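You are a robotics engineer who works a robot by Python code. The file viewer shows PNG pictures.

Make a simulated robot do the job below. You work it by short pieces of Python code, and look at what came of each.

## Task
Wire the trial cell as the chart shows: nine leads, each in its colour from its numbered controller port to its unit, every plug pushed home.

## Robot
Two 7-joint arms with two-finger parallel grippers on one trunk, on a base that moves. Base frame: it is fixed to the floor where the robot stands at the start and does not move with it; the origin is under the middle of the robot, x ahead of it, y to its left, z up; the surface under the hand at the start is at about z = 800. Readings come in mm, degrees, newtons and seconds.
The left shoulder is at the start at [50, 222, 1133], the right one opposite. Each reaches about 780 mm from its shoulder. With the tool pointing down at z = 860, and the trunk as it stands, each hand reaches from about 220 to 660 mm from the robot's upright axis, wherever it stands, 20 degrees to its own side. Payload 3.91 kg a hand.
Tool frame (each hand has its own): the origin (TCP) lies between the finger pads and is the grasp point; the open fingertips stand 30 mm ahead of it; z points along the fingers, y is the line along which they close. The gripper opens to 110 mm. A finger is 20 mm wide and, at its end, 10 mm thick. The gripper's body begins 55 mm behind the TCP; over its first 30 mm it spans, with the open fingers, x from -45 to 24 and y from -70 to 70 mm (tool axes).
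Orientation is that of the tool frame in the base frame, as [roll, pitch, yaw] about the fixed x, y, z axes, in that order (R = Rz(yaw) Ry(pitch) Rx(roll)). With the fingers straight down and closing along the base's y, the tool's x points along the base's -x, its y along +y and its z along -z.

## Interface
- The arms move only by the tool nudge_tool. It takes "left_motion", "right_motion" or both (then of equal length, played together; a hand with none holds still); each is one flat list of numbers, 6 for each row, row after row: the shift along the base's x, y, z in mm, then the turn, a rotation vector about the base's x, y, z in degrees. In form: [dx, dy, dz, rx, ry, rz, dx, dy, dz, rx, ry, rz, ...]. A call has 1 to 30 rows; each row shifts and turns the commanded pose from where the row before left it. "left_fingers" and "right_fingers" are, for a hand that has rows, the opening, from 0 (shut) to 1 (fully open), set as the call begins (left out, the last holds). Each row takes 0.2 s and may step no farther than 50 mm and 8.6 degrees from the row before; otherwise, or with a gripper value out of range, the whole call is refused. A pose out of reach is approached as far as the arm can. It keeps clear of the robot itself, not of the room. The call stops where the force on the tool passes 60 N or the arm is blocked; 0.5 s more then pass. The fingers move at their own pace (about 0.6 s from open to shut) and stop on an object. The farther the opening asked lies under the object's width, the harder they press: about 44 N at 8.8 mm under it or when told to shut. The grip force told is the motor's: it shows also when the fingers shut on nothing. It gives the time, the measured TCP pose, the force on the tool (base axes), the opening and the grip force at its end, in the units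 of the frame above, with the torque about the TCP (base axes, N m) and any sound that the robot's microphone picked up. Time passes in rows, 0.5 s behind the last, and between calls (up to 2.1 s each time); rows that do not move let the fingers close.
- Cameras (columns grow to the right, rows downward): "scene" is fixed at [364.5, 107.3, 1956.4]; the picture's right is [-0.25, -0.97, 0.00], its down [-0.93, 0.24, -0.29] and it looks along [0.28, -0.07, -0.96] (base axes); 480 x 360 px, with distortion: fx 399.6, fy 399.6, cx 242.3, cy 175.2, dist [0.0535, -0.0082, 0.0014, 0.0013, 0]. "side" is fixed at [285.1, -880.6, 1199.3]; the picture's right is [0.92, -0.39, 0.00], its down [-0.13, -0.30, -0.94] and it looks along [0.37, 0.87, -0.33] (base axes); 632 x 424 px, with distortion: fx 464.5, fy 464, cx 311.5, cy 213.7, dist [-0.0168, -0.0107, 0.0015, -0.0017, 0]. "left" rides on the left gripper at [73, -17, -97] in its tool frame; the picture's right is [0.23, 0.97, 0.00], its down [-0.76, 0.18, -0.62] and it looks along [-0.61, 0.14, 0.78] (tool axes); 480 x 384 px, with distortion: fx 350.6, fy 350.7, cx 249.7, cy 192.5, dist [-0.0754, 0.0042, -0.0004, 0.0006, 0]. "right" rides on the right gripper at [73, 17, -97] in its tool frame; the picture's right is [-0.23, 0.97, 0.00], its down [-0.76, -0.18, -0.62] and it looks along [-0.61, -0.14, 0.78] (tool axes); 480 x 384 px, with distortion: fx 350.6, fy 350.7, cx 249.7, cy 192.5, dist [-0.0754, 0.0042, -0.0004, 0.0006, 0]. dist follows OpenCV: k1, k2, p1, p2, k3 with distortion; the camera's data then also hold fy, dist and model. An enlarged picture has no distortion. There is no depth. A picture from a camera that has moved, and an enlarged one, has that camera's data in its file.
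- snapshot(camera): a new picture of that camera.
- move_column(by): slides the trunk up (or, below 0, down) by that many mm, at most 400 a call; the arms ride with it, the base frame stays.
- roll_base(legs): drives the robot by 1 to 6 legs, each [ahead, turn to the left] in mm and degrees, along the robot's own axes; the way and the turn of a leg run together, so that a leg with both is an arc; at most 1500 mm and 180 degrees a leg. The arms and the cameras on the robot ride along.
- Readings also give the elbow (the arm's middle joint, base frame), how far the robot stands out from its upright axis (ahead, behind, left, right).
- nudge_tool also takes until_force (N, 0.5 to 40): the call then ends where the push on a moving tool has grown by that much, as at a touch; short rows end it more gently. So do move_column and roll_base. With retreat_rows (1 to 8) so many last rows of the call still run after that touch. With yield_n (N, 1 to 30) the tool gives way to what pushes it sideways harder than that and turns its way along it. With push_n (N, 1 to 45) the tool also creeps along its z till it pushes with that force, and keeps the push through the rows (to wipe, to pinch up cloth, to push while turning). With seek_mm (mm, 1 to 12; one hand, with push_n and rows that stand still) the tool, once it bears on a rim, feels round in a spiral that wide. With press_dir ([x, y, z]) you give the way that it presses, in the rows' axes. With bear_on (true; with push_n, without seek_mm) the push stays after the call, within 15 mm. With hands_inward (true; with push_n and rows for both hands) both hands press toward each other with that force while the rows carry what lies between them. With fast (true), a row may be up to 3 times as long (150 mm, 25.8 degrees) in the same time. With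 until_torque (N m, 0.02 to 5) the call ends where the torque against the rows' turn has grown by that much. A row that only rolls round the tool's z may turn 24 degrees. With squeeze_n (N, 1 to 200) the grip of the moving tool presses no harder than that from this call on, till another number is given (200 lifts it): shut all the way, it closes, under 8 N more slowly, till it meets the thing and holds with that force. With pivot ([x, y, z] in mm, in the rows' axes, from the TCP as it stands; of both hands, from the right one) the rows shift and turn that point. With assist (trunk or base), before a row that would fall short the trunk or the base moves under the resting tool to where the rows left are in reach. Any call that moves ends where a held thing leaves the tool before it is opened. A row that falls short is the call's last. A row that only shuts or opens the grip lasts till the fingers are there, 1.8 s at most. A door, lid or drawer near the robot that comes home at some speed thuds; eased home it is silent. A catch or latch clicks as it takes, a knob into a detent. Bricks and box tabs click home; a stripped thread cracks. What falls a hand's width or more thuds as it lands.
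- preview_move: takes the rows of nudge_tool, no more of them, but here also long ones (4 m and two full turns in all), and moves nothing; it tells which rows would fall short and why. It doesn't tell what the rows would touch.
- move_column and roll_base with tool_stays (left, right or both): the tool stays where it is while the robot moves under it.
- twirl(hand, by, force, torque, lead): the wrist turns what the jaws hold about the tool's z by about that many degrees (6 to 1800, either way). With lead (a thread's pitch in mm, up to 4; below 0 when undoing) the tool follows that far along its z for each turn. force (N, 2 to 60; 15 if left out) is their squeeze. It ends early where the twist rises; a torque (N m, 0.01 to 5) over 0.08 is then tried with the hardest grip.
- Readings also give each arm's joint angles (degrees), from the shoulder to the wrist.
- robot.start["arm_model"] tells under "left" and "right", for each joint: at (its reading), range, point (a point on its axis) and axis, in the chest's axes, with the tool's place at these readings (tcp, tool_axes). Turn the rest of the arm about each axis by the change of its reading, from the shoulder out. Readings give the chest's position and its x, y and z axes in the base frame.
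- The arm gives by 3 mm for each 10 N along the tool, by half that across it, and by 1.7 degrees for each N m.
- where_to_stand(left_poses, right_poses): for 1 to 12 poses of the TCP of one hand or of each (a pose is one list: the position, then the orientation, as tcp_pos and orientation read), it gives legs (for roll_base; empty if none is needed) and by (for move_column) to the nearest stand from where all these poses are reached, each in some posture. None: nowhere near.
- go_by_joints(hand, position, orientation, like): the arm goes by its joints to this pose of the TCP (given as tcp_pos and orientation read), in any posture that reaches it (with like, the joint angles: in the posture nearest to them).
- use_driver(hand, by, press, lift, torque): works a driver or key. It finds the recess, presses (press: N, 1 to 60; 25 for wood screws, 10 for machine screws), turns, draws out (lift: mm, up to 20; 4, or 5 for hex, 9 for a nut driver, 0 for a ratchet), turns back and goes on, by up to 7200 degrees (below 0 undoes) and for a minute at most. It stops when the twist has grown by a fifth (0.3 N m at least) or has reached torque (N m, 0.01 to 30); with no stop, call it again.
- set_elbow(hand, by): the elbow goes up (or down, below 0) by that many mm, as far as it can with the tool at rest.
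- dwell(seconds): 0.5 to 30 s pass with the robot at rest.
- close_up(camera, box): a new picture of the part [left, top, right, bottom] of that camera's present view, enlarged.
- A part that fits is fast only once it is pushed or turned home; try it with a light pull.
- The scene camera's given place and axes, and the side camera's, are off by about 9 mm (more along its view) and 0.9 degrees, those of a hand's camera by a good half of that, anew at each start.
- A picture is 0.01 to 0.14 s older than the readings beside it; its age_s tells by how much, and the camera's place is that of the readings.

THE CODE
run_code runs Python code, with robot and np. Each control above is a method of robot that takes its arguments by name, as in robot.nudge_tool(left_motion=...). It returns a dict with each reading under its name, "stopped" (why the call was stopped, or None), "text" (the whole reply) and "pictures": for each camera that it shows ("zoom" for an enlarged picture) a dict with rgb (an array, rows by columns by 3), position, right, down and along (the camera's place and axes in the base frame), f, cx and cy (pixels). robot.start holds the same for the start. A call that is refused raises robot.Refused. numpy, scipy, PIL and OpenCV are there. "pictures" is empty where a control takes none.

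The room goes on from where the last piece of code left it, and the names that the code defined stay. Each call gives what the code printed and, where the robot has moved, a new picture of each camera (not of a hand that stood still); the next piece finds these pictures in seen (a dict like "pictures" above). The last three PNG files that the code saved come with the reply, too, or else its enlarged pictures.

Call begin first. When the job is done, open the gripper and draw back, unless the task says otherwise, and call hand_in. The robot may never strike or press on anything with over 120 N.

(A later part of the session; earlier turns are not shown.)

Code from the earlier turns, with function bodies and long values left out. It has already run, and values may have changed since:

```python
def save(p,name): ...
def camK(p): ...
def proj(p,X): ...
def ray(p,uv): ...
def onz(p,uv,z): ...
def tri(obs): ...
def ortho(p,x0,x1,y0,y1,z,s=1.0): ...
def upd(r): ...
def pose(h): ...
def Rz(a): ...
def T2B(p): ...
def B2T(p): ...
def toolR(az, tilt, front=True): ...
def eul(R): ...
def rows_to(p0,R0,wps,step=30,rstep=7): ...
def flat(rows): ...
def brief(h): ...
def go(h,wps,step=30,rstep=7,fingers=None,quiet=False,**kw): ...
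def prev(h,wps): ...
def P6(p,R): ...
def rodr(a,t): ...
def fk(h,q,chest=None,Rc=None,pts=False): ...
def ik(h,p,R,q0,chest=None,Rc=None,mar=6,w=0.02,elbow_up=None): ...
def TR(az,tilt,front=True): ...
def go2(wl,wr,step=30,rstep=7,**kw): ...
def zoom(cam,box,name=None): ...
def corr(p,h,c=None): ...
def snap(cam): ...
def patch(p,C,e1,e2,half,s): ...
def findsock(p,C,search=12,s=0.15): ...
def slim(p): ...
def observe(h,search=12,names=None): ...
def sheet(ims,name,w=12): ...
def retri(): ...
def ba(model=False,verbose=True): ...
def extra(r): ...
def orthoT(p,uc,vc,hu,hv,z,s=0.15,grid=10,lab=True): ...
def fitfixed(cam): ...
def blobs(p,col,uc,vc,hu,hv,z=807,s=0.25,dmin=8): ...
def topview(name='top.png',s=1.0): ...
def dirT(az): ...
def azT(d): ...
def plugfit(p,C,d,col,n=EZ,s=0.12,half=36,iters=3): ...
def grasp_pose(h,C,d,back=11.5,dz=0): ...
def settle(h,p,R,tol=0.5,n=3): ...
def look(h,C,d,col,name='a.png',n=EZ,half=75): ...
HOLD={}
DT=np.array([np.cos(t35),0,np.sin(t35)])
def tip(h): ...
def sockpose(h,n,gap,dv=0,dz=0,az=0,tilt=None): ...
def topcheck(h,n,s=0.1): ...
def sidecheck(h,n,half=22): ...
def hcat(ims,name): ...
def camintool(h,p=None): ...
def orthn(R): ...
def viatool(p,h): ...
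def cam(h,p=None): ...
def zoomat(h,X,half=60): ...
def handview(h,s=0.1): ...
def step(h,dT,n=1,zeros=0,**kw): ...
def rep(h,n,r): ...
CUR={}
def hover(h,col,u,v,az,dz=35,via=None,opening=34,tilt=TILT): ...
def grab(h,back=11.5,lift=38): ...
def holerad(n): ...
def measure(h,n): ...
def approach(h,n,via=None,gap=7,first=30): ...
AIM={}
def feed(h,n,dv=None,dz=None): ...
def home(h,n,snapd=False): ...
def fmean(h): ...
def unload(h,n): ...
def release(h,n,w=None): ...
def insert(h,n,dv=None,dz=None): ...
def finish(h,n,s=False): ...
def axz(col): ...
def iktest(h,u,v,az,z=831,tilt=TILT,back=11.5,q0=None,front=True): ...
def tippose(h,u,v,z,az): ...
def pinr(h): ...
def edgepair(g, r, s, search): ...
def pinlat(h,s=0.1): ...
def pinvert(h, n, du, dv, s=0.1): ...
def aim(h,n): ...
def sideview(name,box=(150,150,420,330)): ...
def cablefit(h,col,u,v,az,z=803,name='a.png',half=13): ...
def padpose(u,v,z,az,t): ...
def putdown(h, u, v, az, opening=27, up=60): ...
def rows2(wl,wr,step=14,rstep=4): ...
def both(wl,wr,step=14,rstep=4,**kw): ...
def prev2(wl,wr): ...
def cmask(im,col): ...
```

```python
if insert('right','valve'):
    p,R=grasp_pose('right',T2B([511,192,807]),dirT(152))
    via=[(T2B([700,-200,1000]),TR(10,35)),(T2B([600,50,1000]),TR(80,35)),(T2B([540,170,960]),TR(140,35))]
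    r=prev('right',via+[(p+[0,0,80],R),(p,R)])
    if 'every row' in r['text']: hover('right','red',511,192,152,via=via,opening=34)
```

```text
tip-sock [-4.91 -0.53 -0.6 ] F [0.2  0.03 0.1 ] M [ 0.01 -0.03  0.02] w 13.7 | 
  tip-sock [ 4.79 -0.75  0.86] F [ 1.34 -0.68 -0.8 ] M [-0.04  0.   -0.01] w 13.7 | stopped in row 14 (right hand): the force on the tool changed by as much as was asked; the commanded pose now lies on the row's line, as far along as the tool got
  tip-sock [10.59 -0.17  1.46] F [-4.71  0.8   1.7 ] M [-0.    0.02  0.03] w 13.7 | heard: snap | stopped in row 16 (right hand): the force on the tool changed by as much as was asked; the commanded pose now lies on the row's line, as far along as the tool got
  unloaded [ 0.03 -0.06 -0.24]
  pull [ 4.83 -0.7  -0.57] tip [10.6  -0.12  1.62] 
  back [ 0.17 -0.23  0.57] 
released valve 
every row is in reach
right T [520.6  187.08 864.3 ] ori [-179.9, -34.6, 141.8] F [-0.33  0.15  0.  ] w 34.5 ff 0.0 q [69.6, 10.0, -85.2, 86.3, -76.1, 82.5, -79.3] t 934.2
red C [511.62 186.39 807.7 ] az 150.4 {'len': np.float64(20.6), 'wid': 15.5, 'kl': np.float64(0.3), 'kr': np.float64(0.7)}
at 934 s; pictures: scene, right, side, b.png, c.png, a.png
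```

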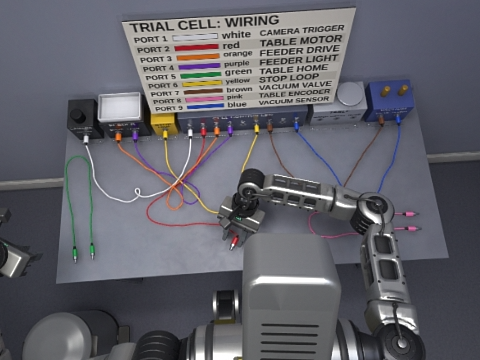

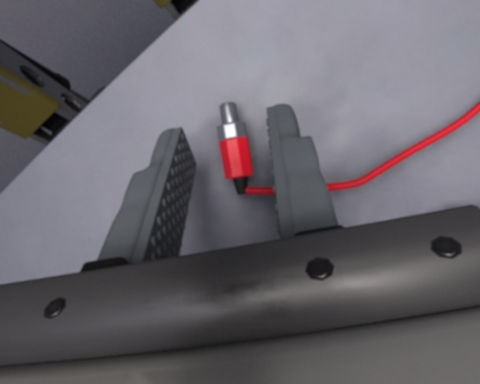

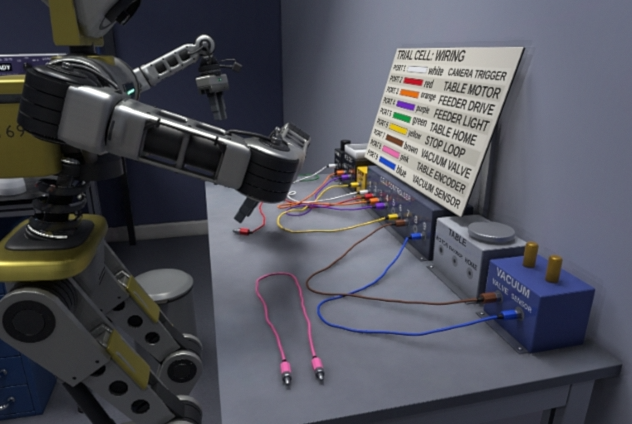

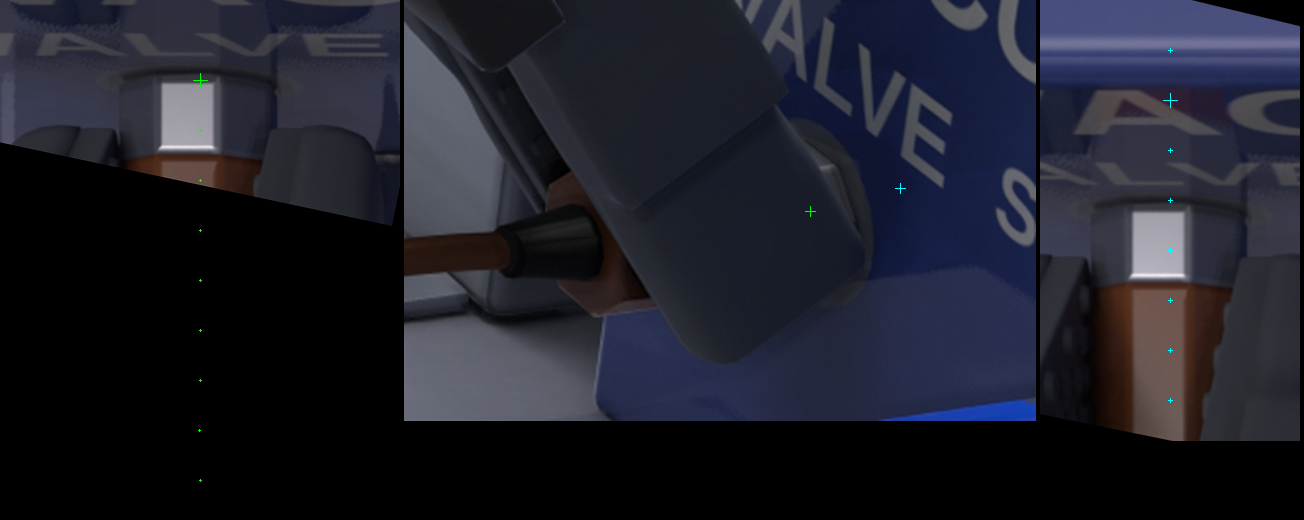

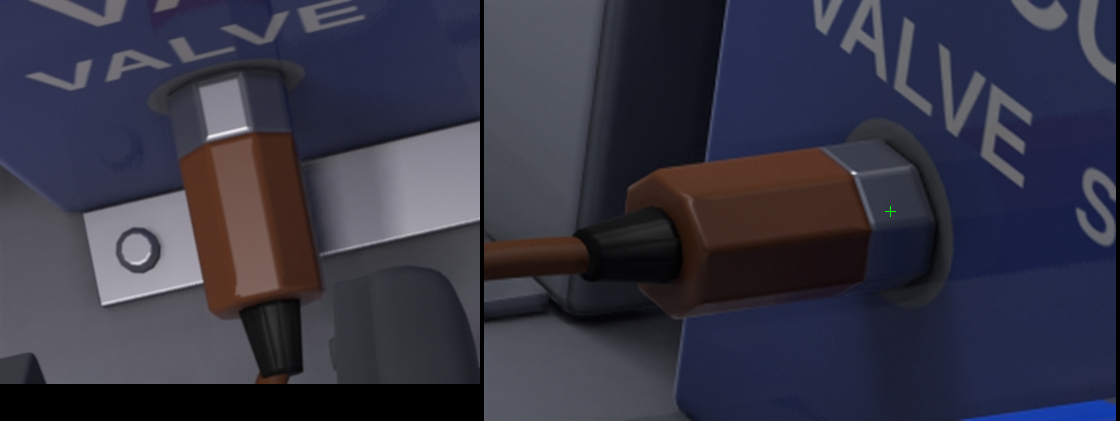

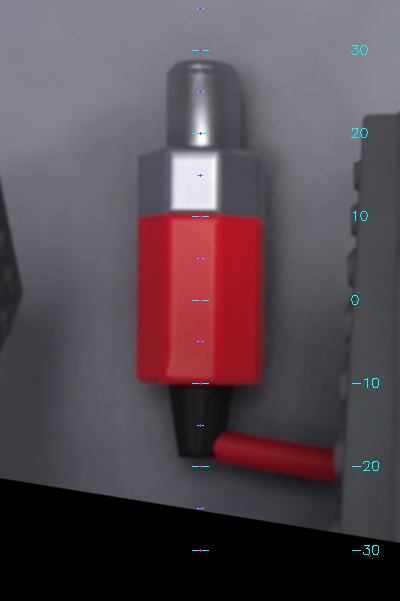

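```python
if grab('right',lift=50):
    w=[tippose('right',510,210,980,145),tippose('right',590,230,1040,80),tippose('right',640,150,1050,10),tippose('right',700,10,1000,-10),tippose('right',770,-75,900,-3)]
    r=prev('right',w)
    if 'every row' in r['text']:
        r=go('right',w,step=14,rstep=4,until_force=3.5)
    topview('b.png'); sideview('c.png',(220,120,500,330))
```

```text
red C [511.77 186.53 807.7 ] az 150.3 {'len': np.float64(21.0), 'wid': 15.6, 'kl': np.float64(-0.0), 'kr': np.float64(0.0)}
red C [511.44 186.44 807.7 ] az 150.2 {'len': np.float64(20.9), 'wid': 15.6, 'kl': np.float64(0.0), 'kr': np.float64(-0.0)}
in tool [-3.57  0.45 26.09] [ 0.82 -0.    0.58] tcp z 831.1
width 13.5 44.4 
every row is in reach
right T [729.   -74.84 924.  ] ori [-179.8, -35.0, -12.8] F [0.36 0.27 0.  ] w 13.5 ff 43.5 q [92.6, 46.2, -102.5, 107.2, -125.3, 65.9, 73.5] t 965.0
at 965 s; pictures: scene, right, side, a.png, b.png, c.png
```

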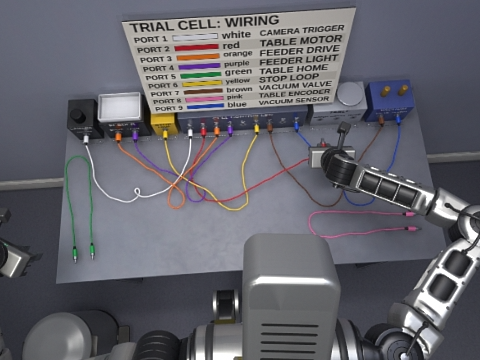

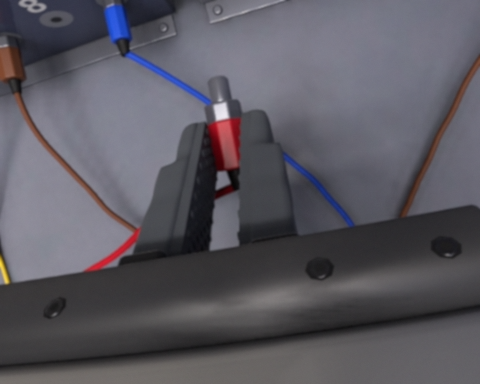

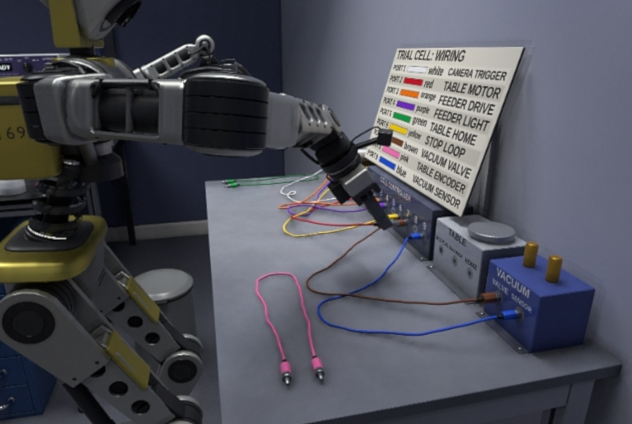

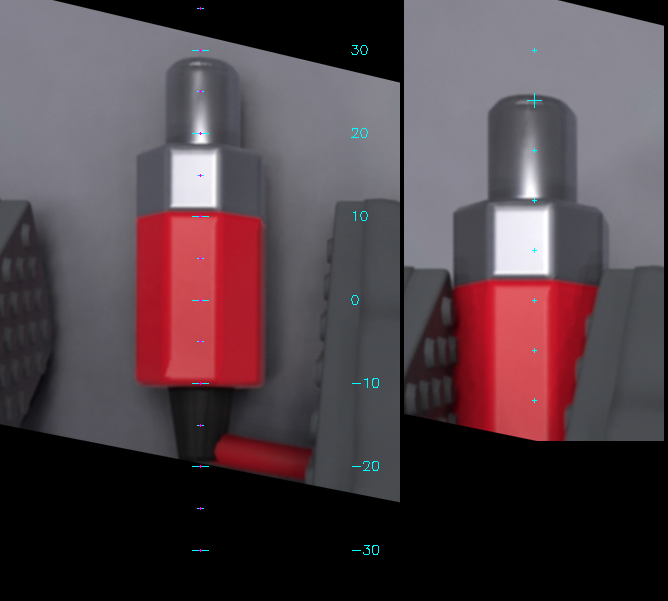

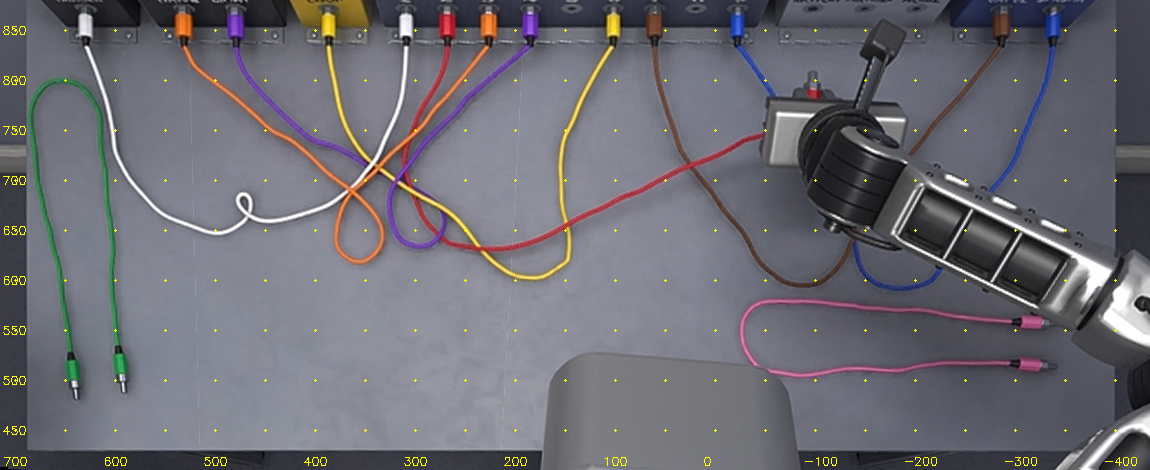

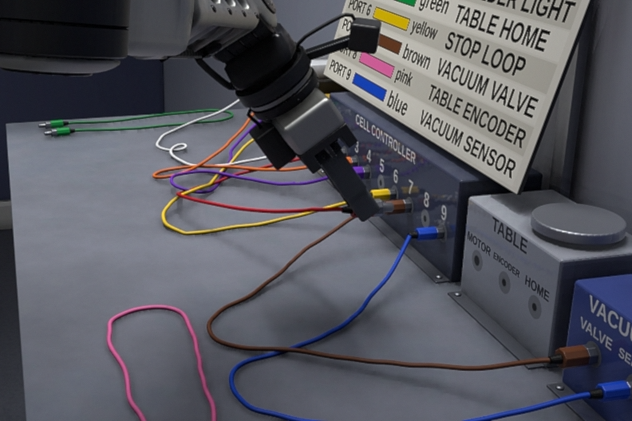

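```python
r=go('right',[tippose('right',815,-88,865,0)],step=8,until_force=3.5)
if not r['stopped']: approach('right','motor',first=22)
```

```text
right T [774.4  -87.08 889.8 ] ori [-180.0, -35.2, -10.3] F [-0.13  0.18 -0.1 ] w 13.5 ff 44.3 q [89.3, 42.6, -104.5, 94.1, -124.6, 56.2, 65.5] t 967.9
right T [807.38 -91.04 867.8 ] ori [-179.7, -34.7, -10.0] F [ 0.21 -0.06 -0.6 ] w 13.5 ff 44.0 q [86.3, 38.1, -103.9, 82.9, -121.5, 51.5, 59.2] t 970.6
pin lateral -0.1 (0.151) tip-sock [-5.38 -1.16  1.  ] hole at du -0.6 dv 0.9 (0.49) pin height by side 0.3 (0.052) => move v 2.1 z -0.3
at 971 s; pictures: scene, right, side, b.png
```

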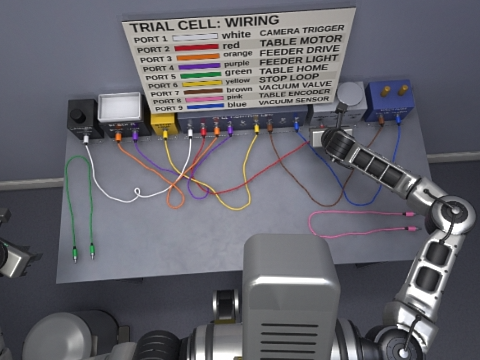

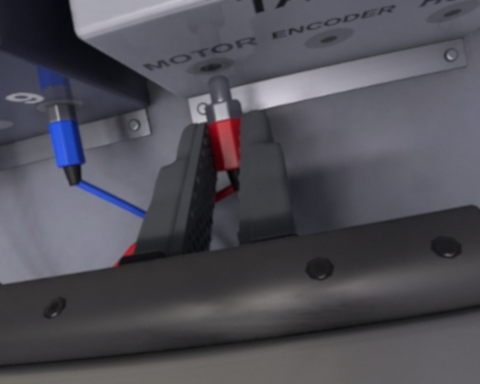

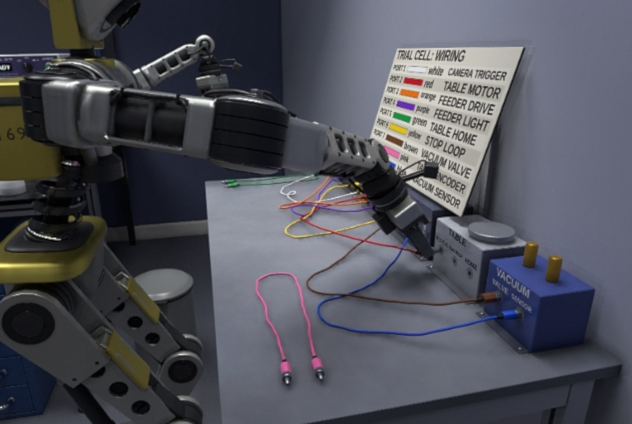

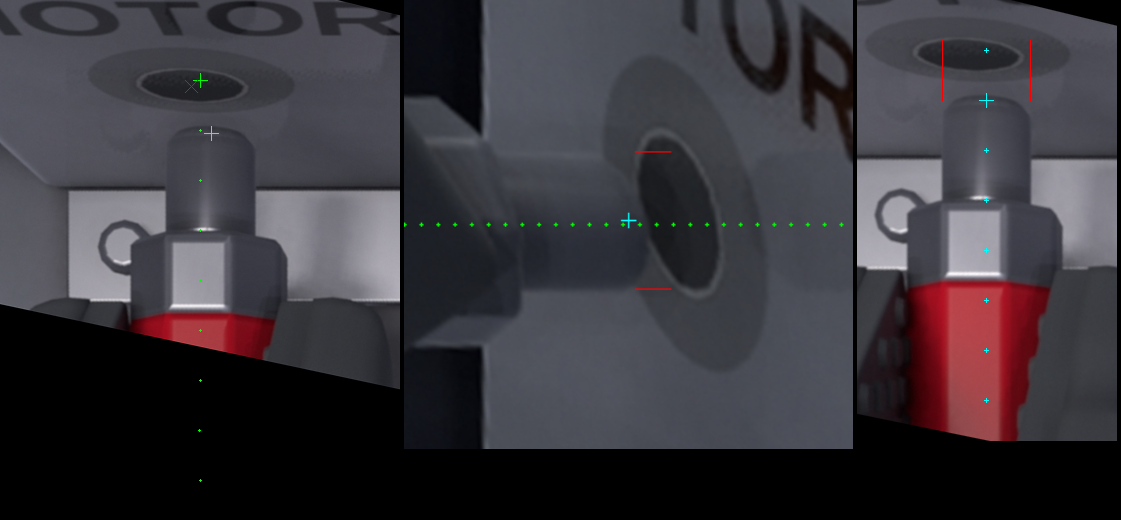

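```python
if insert('right','motor'):
    p,R=grasp_pose('right',T2B([558,-315,807]),dirT(-93))
    via=[(T2B([690,-170,980]),TR(-30,35)),(T2B([580,-290,960]),TR(-80,35))]
    r=prev('right',via+[(p+[0,0,80],R),(p,R)])
    if 'every row' in r['text']: hover('right','pink',558,-315,-93,via=via,opening=30)
```

```text
tip-sock [-6.27  1.09  2.7 ] F [ 0.47  0.79 -1.  ] M [ 0.01  0.   -0.02] w 13.5 | 
  tip-sock [ 6.09 -0.41  1.41] F [-0.02  0.1  -1.  ] M [-0.02  0.03  0.02] w 13.5 | stopped in row 14 (right hand): the force on the tool changed by as much as was asked; the commanded pose now lies on the row's line, as far along as the tool got
  tip-sock [10.35  0.08  2.01] F [-3.94 -0.69  2.1 ] M [ 0.03  0.02 -0.04] w 13.5 | heard: snap | stopped in row 15 (right hand): the force on the tool changed by as much as was asked; the commanded pose now lies on the row's line, as far along as the tool got
  unloaded [-0.4   0.16 -0.38]
  pull [ 2.43  0.08 -0.18] tip [10.34 -0.05  2.1 ] 
  back [0.38 0.03 0.07] 
released motor 
every row is in reach
right T [ 557.35 -304.16  866.  ] ori [-179.5, -34.9, -103.3] F [-0.72  0.08  0.  ] w 30.5 ff 0.1 q [85.2, 70.3, -106.5, 114.6, -123.3, 98.5, 140.9] t 990.4
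pink C [ 558.36 -316.34  805.6 ] az -92.6 {'len': np.float64(20.9), 'wid': 13.2, 'kl': np.float64(-0.0), 'kr': np.float64(-0.0)}
at 990 s; pictures: scene, right, side, b.png, c.png, a.png
```

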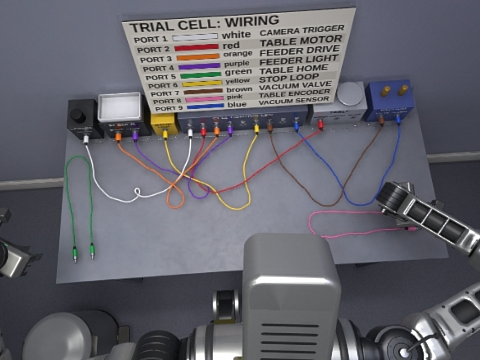

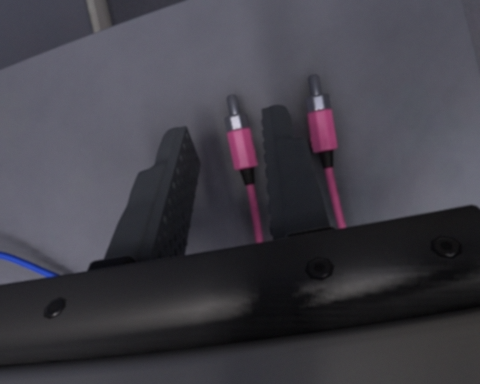

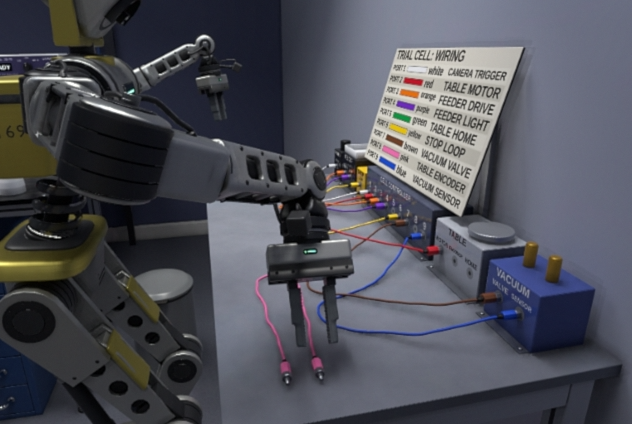

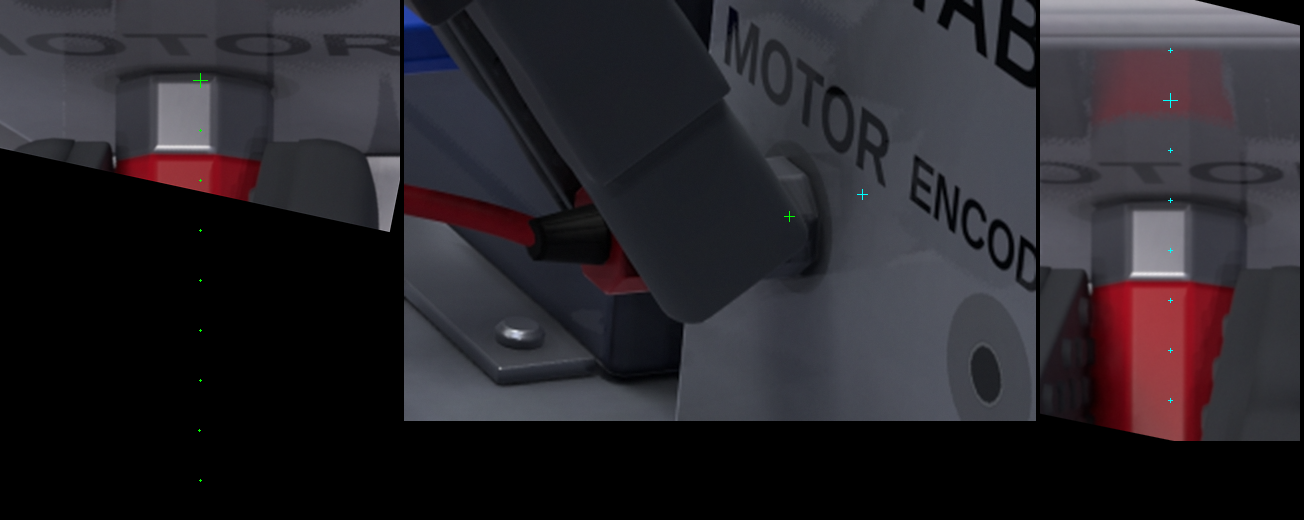

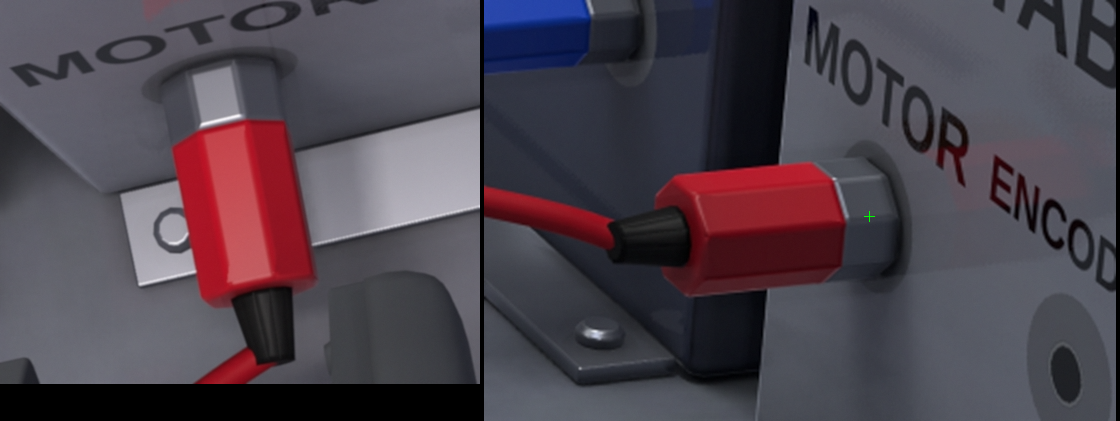

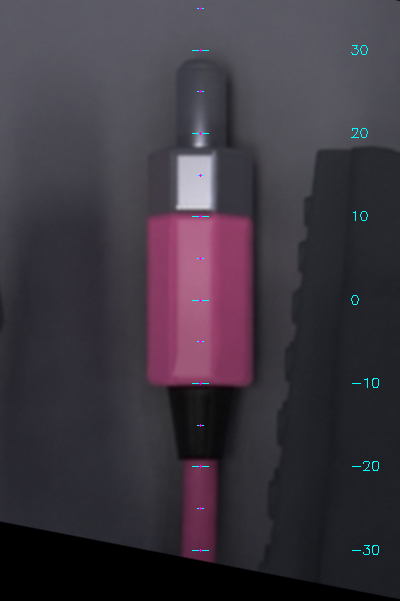

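```python
if grab('right',lift=45):
    w=[tippose('right',620,-320,935,-70),tippose('right',725,-215,1000,-40),tippose('right',780,-70,1010,-10),tippose('right',815,20,950,0),tippose('right',835,24,875,0)]
    r=prev('right',w)
    if 'every row' in r['text']:
        r=go('right',w,step=14,rstep=4,until_force=4)
        if not r['stopped']: approach('right','p8',first=14)
    topview('c.png');
```

```text
pink C [ 559.37 -316.51  805.6 ] az -92.8 {'len': np.float64(20.9), 'wid': 13.1, 'kl': np.float64(-0.4), 'kr': np.float64(0.0)}
pink C [ 558.64 -315.33  805.6 ] az -92.8 {'len': np.float64(20.8), 'wid': 13.0, 'kl': np.float64(0.6), 'kr': np.float64(0.0)}
in tool [-3.82  0.36 27.7 ] [0.82 0.   0.57] tcp z 830.5
width 10.6 44.7 
every row is in reach
right T [792.52  24.33 900.9 ] ori [-180.0, -34.9, -9.9] F [ 0.27 -0.36 -0.1 ] w 10.6 ff 44.2 q [87.0, 24.2, -100.1, 83.6, -124.8, 63.2, 70.4] t 1018.8
right T [804.89  21.52 868.1 ] ori [179.9, -34.7, -10.0] F [-0.01 -0.51 -0.4 ] w 10.6 ff 44.7 q [83.4, 22.0, -100.7, 77.6, -126.6, 59.3, 69.1] t 1021.2
pin lateral -0.2 (0.164) tip-sock [-7.18 -1.69 -0.19] hole at du -2.4 dv -0.6 (0.46) pin height by side -0.6 (0.097) => move v 1.1 z 0.6
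at 1021 s; pictures: scene, right, side, a.png, b.png, c.png
```

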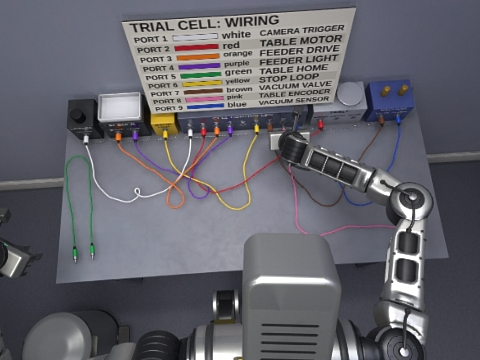

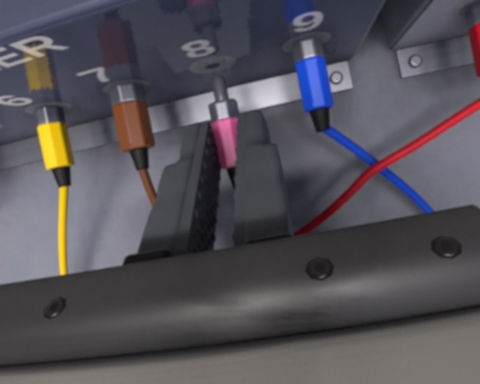

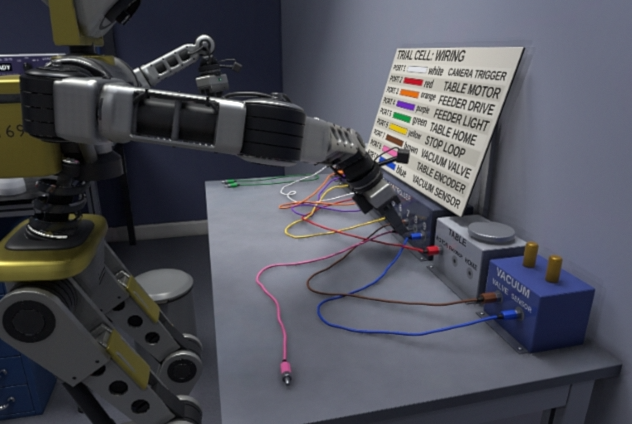

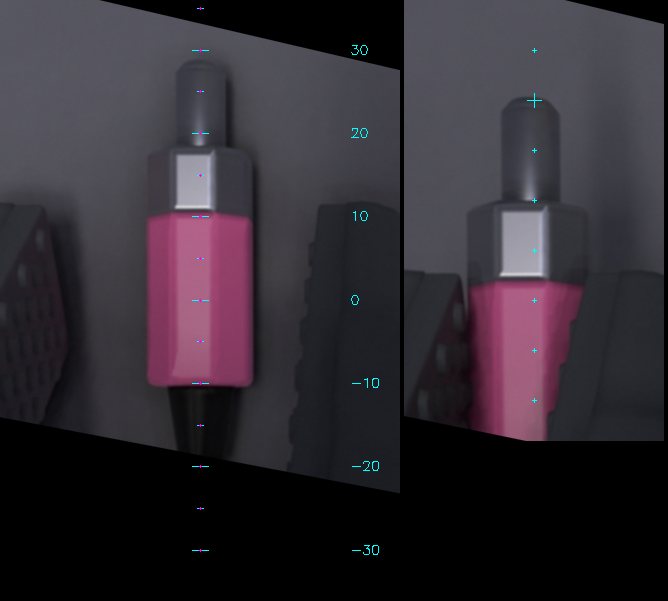

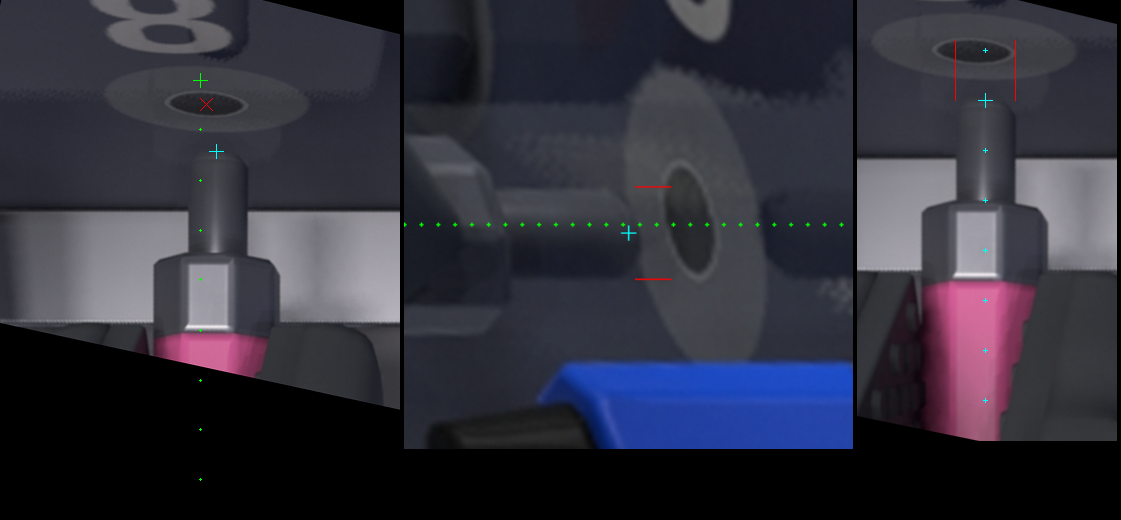

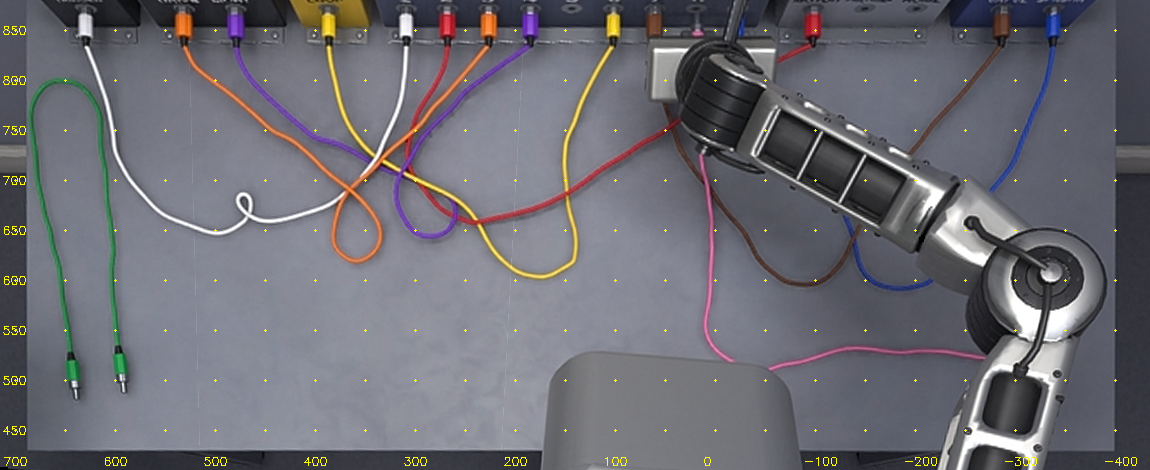

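```python
if insert('right','p8'):
    p,R=grasp_pose('right',T2B([515,-315,807]),dirT(-93))
    via=[(T2B([680,-120,990]),TR(-30,35)),(T2B([550,-290,960]),TR(-80,35))]
    r=prev('right',via+[(p+[0,0,80],R),(p,R)])
    if 'every row' in r['text']: hover('right','pink',515,-315,-93,via=via,opening=34)
```

```text
tip-sock [-4.39  0.32  1.21] F [-0.71  0.59 -0.7 ] M [-0.01 -0.02  0.02] w 10.6 | 
  tip-sock [5.04 0.58 0.45] F [-0.53 -1.01 -0.5 ] M [ 0.01  0.02 -0.01] w 10.6 | stopped in row 13 (right hand): the force on the tool changed by as much as was asked; the commanded pose now lies on the row's line, as far along as the tool got
  tip-sock [9.65 0.51 2.56] F [-4.5  -2.11  1.5 ] M [-0.03  0.07 -0.04] w 10.6 | heard: snap | stopped in row 16 (right hand): the force on the tool changed by as much as was asked; the commanded pose now lies on the row's line, as far along as the tool got
  unloaded [-0.13 -0.11 -0.68]
  pull [2.77 0.01 0.17] tip [10.16 -0.26  0.62] 
  back [ 0.22 -1.83 -1.28] 
released p8 
every row is in reach
right T [ 516.16 -305.5   864.4 ] ori [-179.7, -34.9, -103.0] F [ 0.06  0.21 -0.1 ] w 33.5 ff 0.0 q [77.6, 76.4, -101.6, 122.8, -127.2, 99.8, 143.1] t 1042.2
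pink C [ 516.42 -315.5   805.6 ] az -95.1 {'len': np.float64(20.8), 'wid': 13.2, 'kl': np.float64(-0.4), 'kr': np.float64(-0.3)}
at 1042 s; pictures: scene, right, side, b.png, c.png, a.png
```

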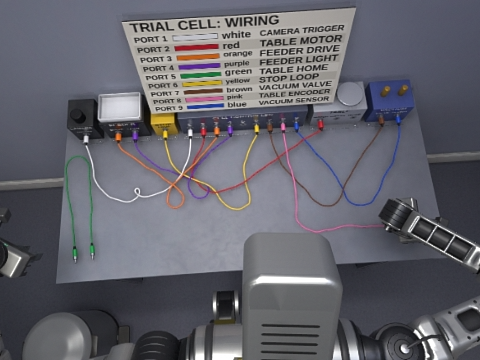

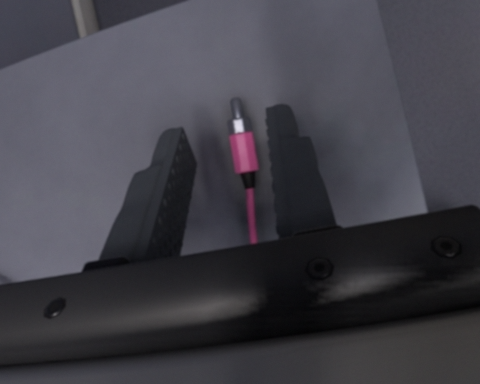

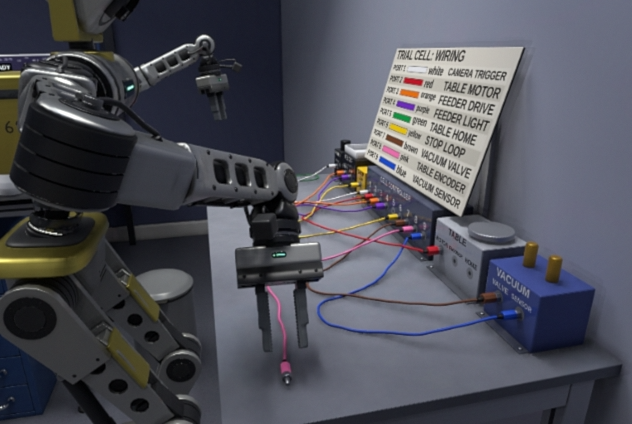

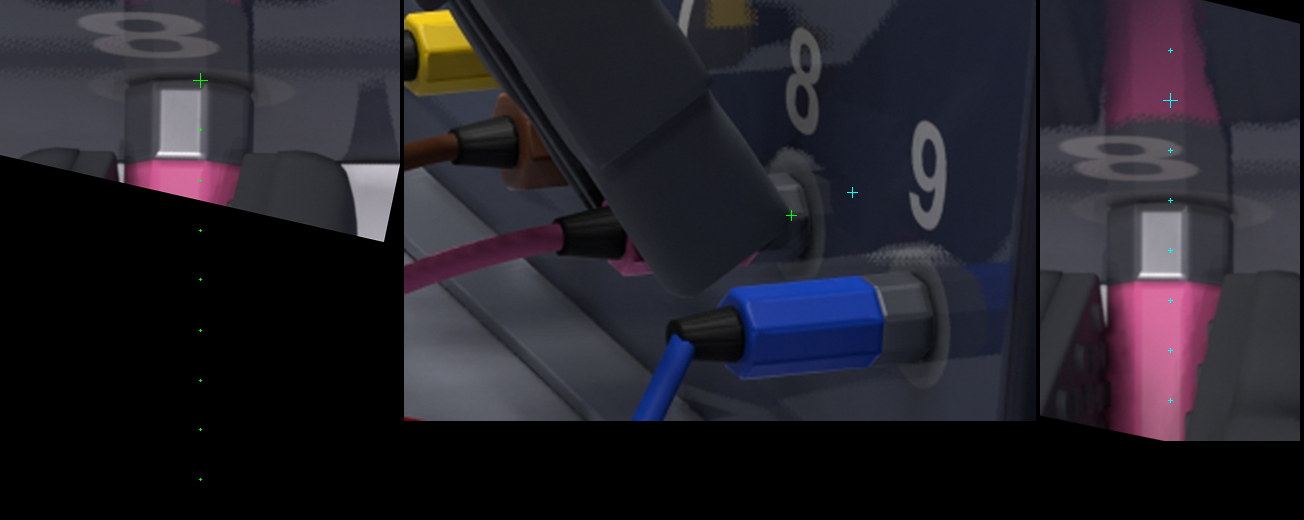

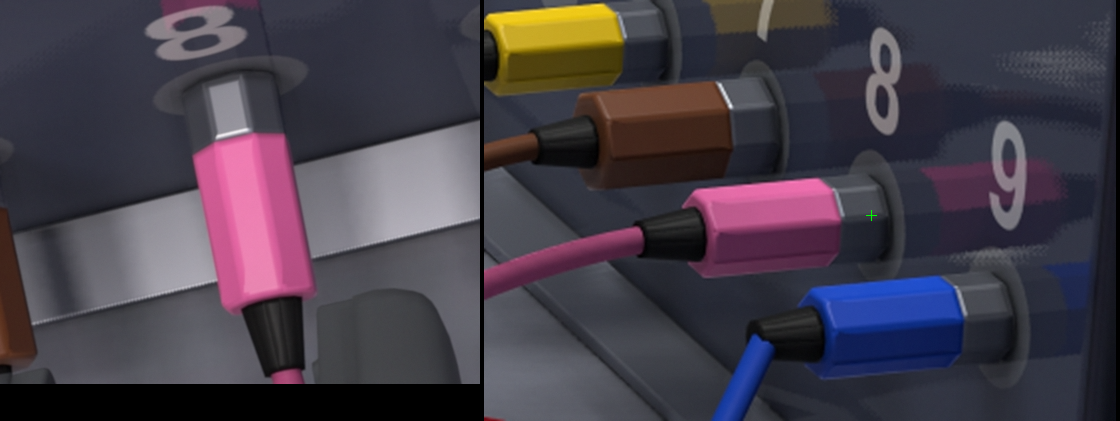

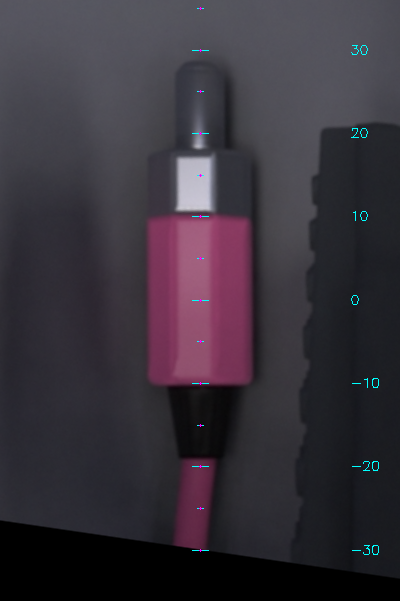

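```python
if grab('right',lift=45):
    w=[tippose('right',600,-330,920,-70),tippose('right',720,-250,970,-35),tippose('right',795,-160,940,-8),tippose('right',815,-139,870,0)]
    r=prev('right',w)
    if 'every row' in r['text']:
        r=go('right',w,step=14,rstep=4,until_force=4)
        if not r['stopped']: approach('right','encoder',first=22)
    topview('c.png');
```

```text
pink C [ 517.13 -314.84  805.6 ] az -94.7 {'len': np.float64(20.6), 'wid': 13.0, 'kl': np.float64(-0.0), 'kr': np.float64(-0.2)}
pink C [ 515.85 -315.45  805.6 ] az -94.9 {'len': np.float64(20.6), 'wid': 13.2, 'kl': np.float64(-0.0), 'kr': np.float64(0.2)}
in tool [-5.59 -0.35 26.8 ] [0.82 0.   0.57] tcp z 830.8
width 10.7 43.9 
every row is in reach
right T [ 775.25 -139.93  894.7 ] ori [179.9, -35.0, -9.9] F [-0.43  0.13 -0.2 ] w 10.7 ff 44.1 q [80.1, 49.5, -93.9, 92.2, -125.5, 55.4, 54.6] t 1064.5
right T [ 808.4  -140.82  868.  ] ori [-179.6, -35.0, -10.3] F [-1.06  0.83  0.3 ] w 10.7 ff 44.7 q [78.1, 44.0, -93.4, 81.3, -123.3, 51.3, 49.9] t 1067.0
pin lateral 0.0 (0.145) tip-sock [-5.51 -1.19 -0.35] hole at du -0.9 dv -0.6 (0.48) pin height by side -1.0 (0.064) => move v 0.6 z 1.0
at 1067 s; pictures: scene, right, side, a.png, b.png, c.png
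```

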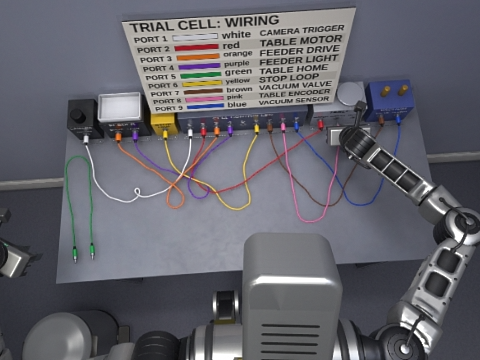

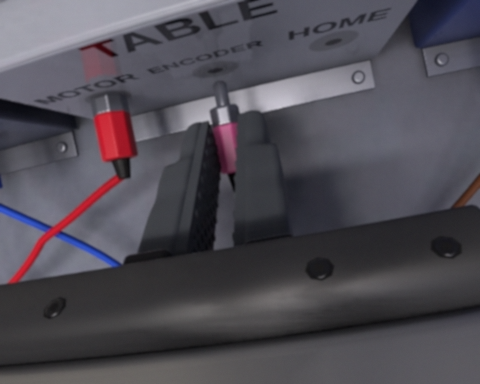

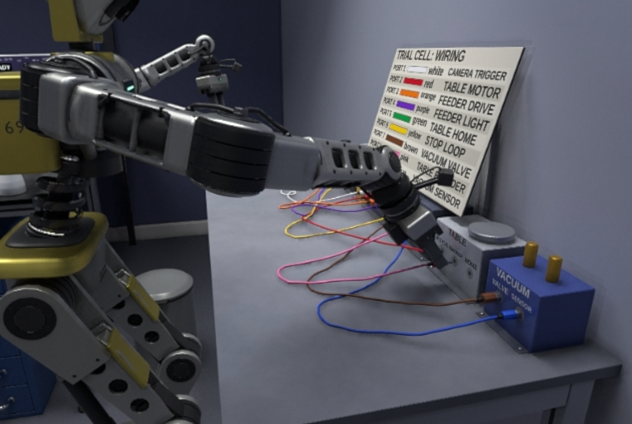

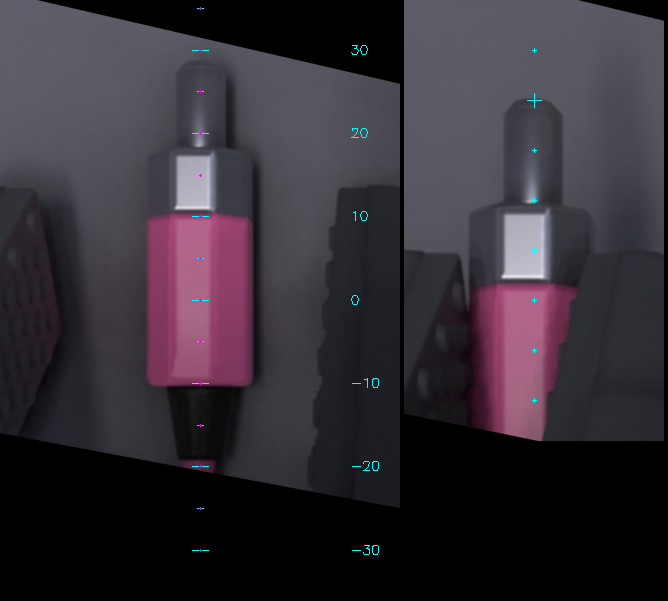

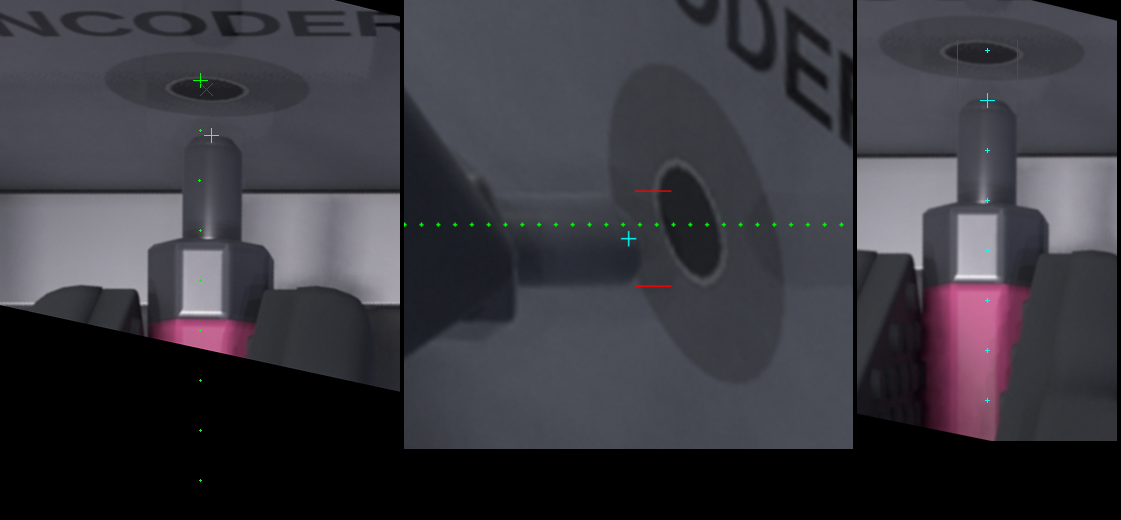

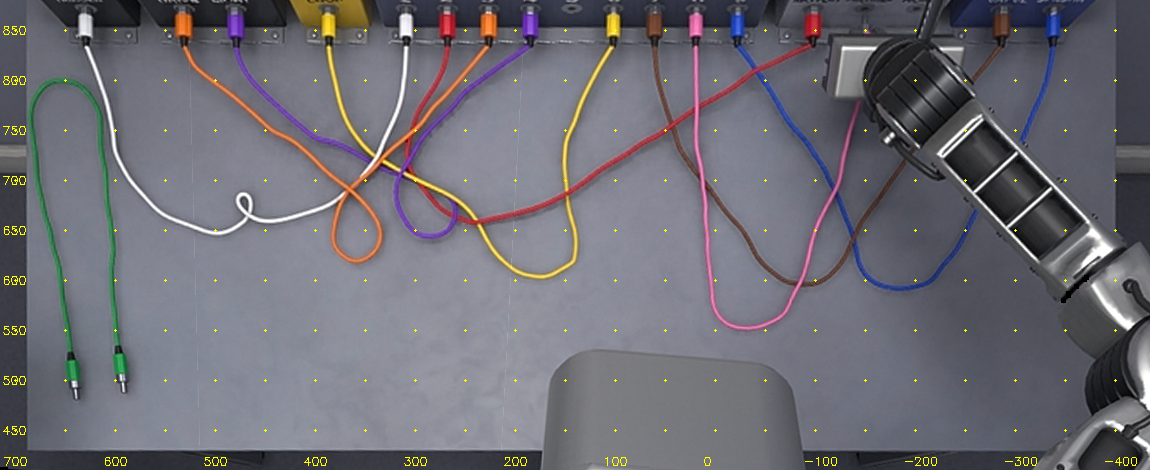

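```python
if insert('right','encoder'):
    go('right',[(T2B([680,-200,1020]),TR(0,30)),(T2B([560,-330,1050]),TR(-10,15)),(T2B([300,-480,1020]),TR(-30,0))],step=25)
    via=[(T2B([520,600,980]),TR(-100,30)),(T2B([530,600,940]),TR(-150,35))]
    for v in (593,640):
        p,R=grasp_pose('left',T2B([515,v,807]),dirT(-172))
        r=prev('left',via+[(p+[0,0,80],R),(p,R)])
```

```text
tip-sock [-5.49 -1.67  1.22] F [-0.2  -0.03 -0.3 ] M [-0.01 -0.03 -0.02] w 10.7 | 
  tip-sock [ 5.69 -0.97  1.81] F [-0.92 -0.57 -1.4 ] M [-0.01  0.06  0.02] w 10.7 | stopped in row 14 (right hand): the force on the tool changed by as much as was asked; the commanded pose now lies on the row's line, as far along as the tool got
  tip-sock [ 9.87 -0.69 -0.26] F [-4.3  -0.96  2.8 ] M [0.   0.09 0.  ] w 10.7 | heard: snap | stopped in row 16 (right hand): the force on the tool changed by as much as was asked; the commanded pose now lies on the row's line, as far along as the tool got
  unloaded [-0.55  0.1  -0.46]
  pull [ 2.61  0.03 -0.61] tip [ 9.9  -0.87 -0.32] 
  back [-0.02 -0.26  0.33] 
released encoder 
right T [ 296.92 -480.01 1019.4 ] ori [-179.6, -0.5, -40.0] F [-0.64  0.19  0.5 ] w 22.6 ff 0.1 q [85.8, 132.8, -75.6, 104.8, -83.8, 99.7, 2.2] t 1088.0
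every row is in reach
left hand would fall short: row 3, 4 (row 3: joint 7 at its end (1 is at the shoulder); short by 6.0 mm and 3.0 degrees; another posture of the arm reaches the last pose; with assist the robot looks for a place from which the rows are in reach)
at 1088 s; pictures: scene, right, side, b.png, c.png
```

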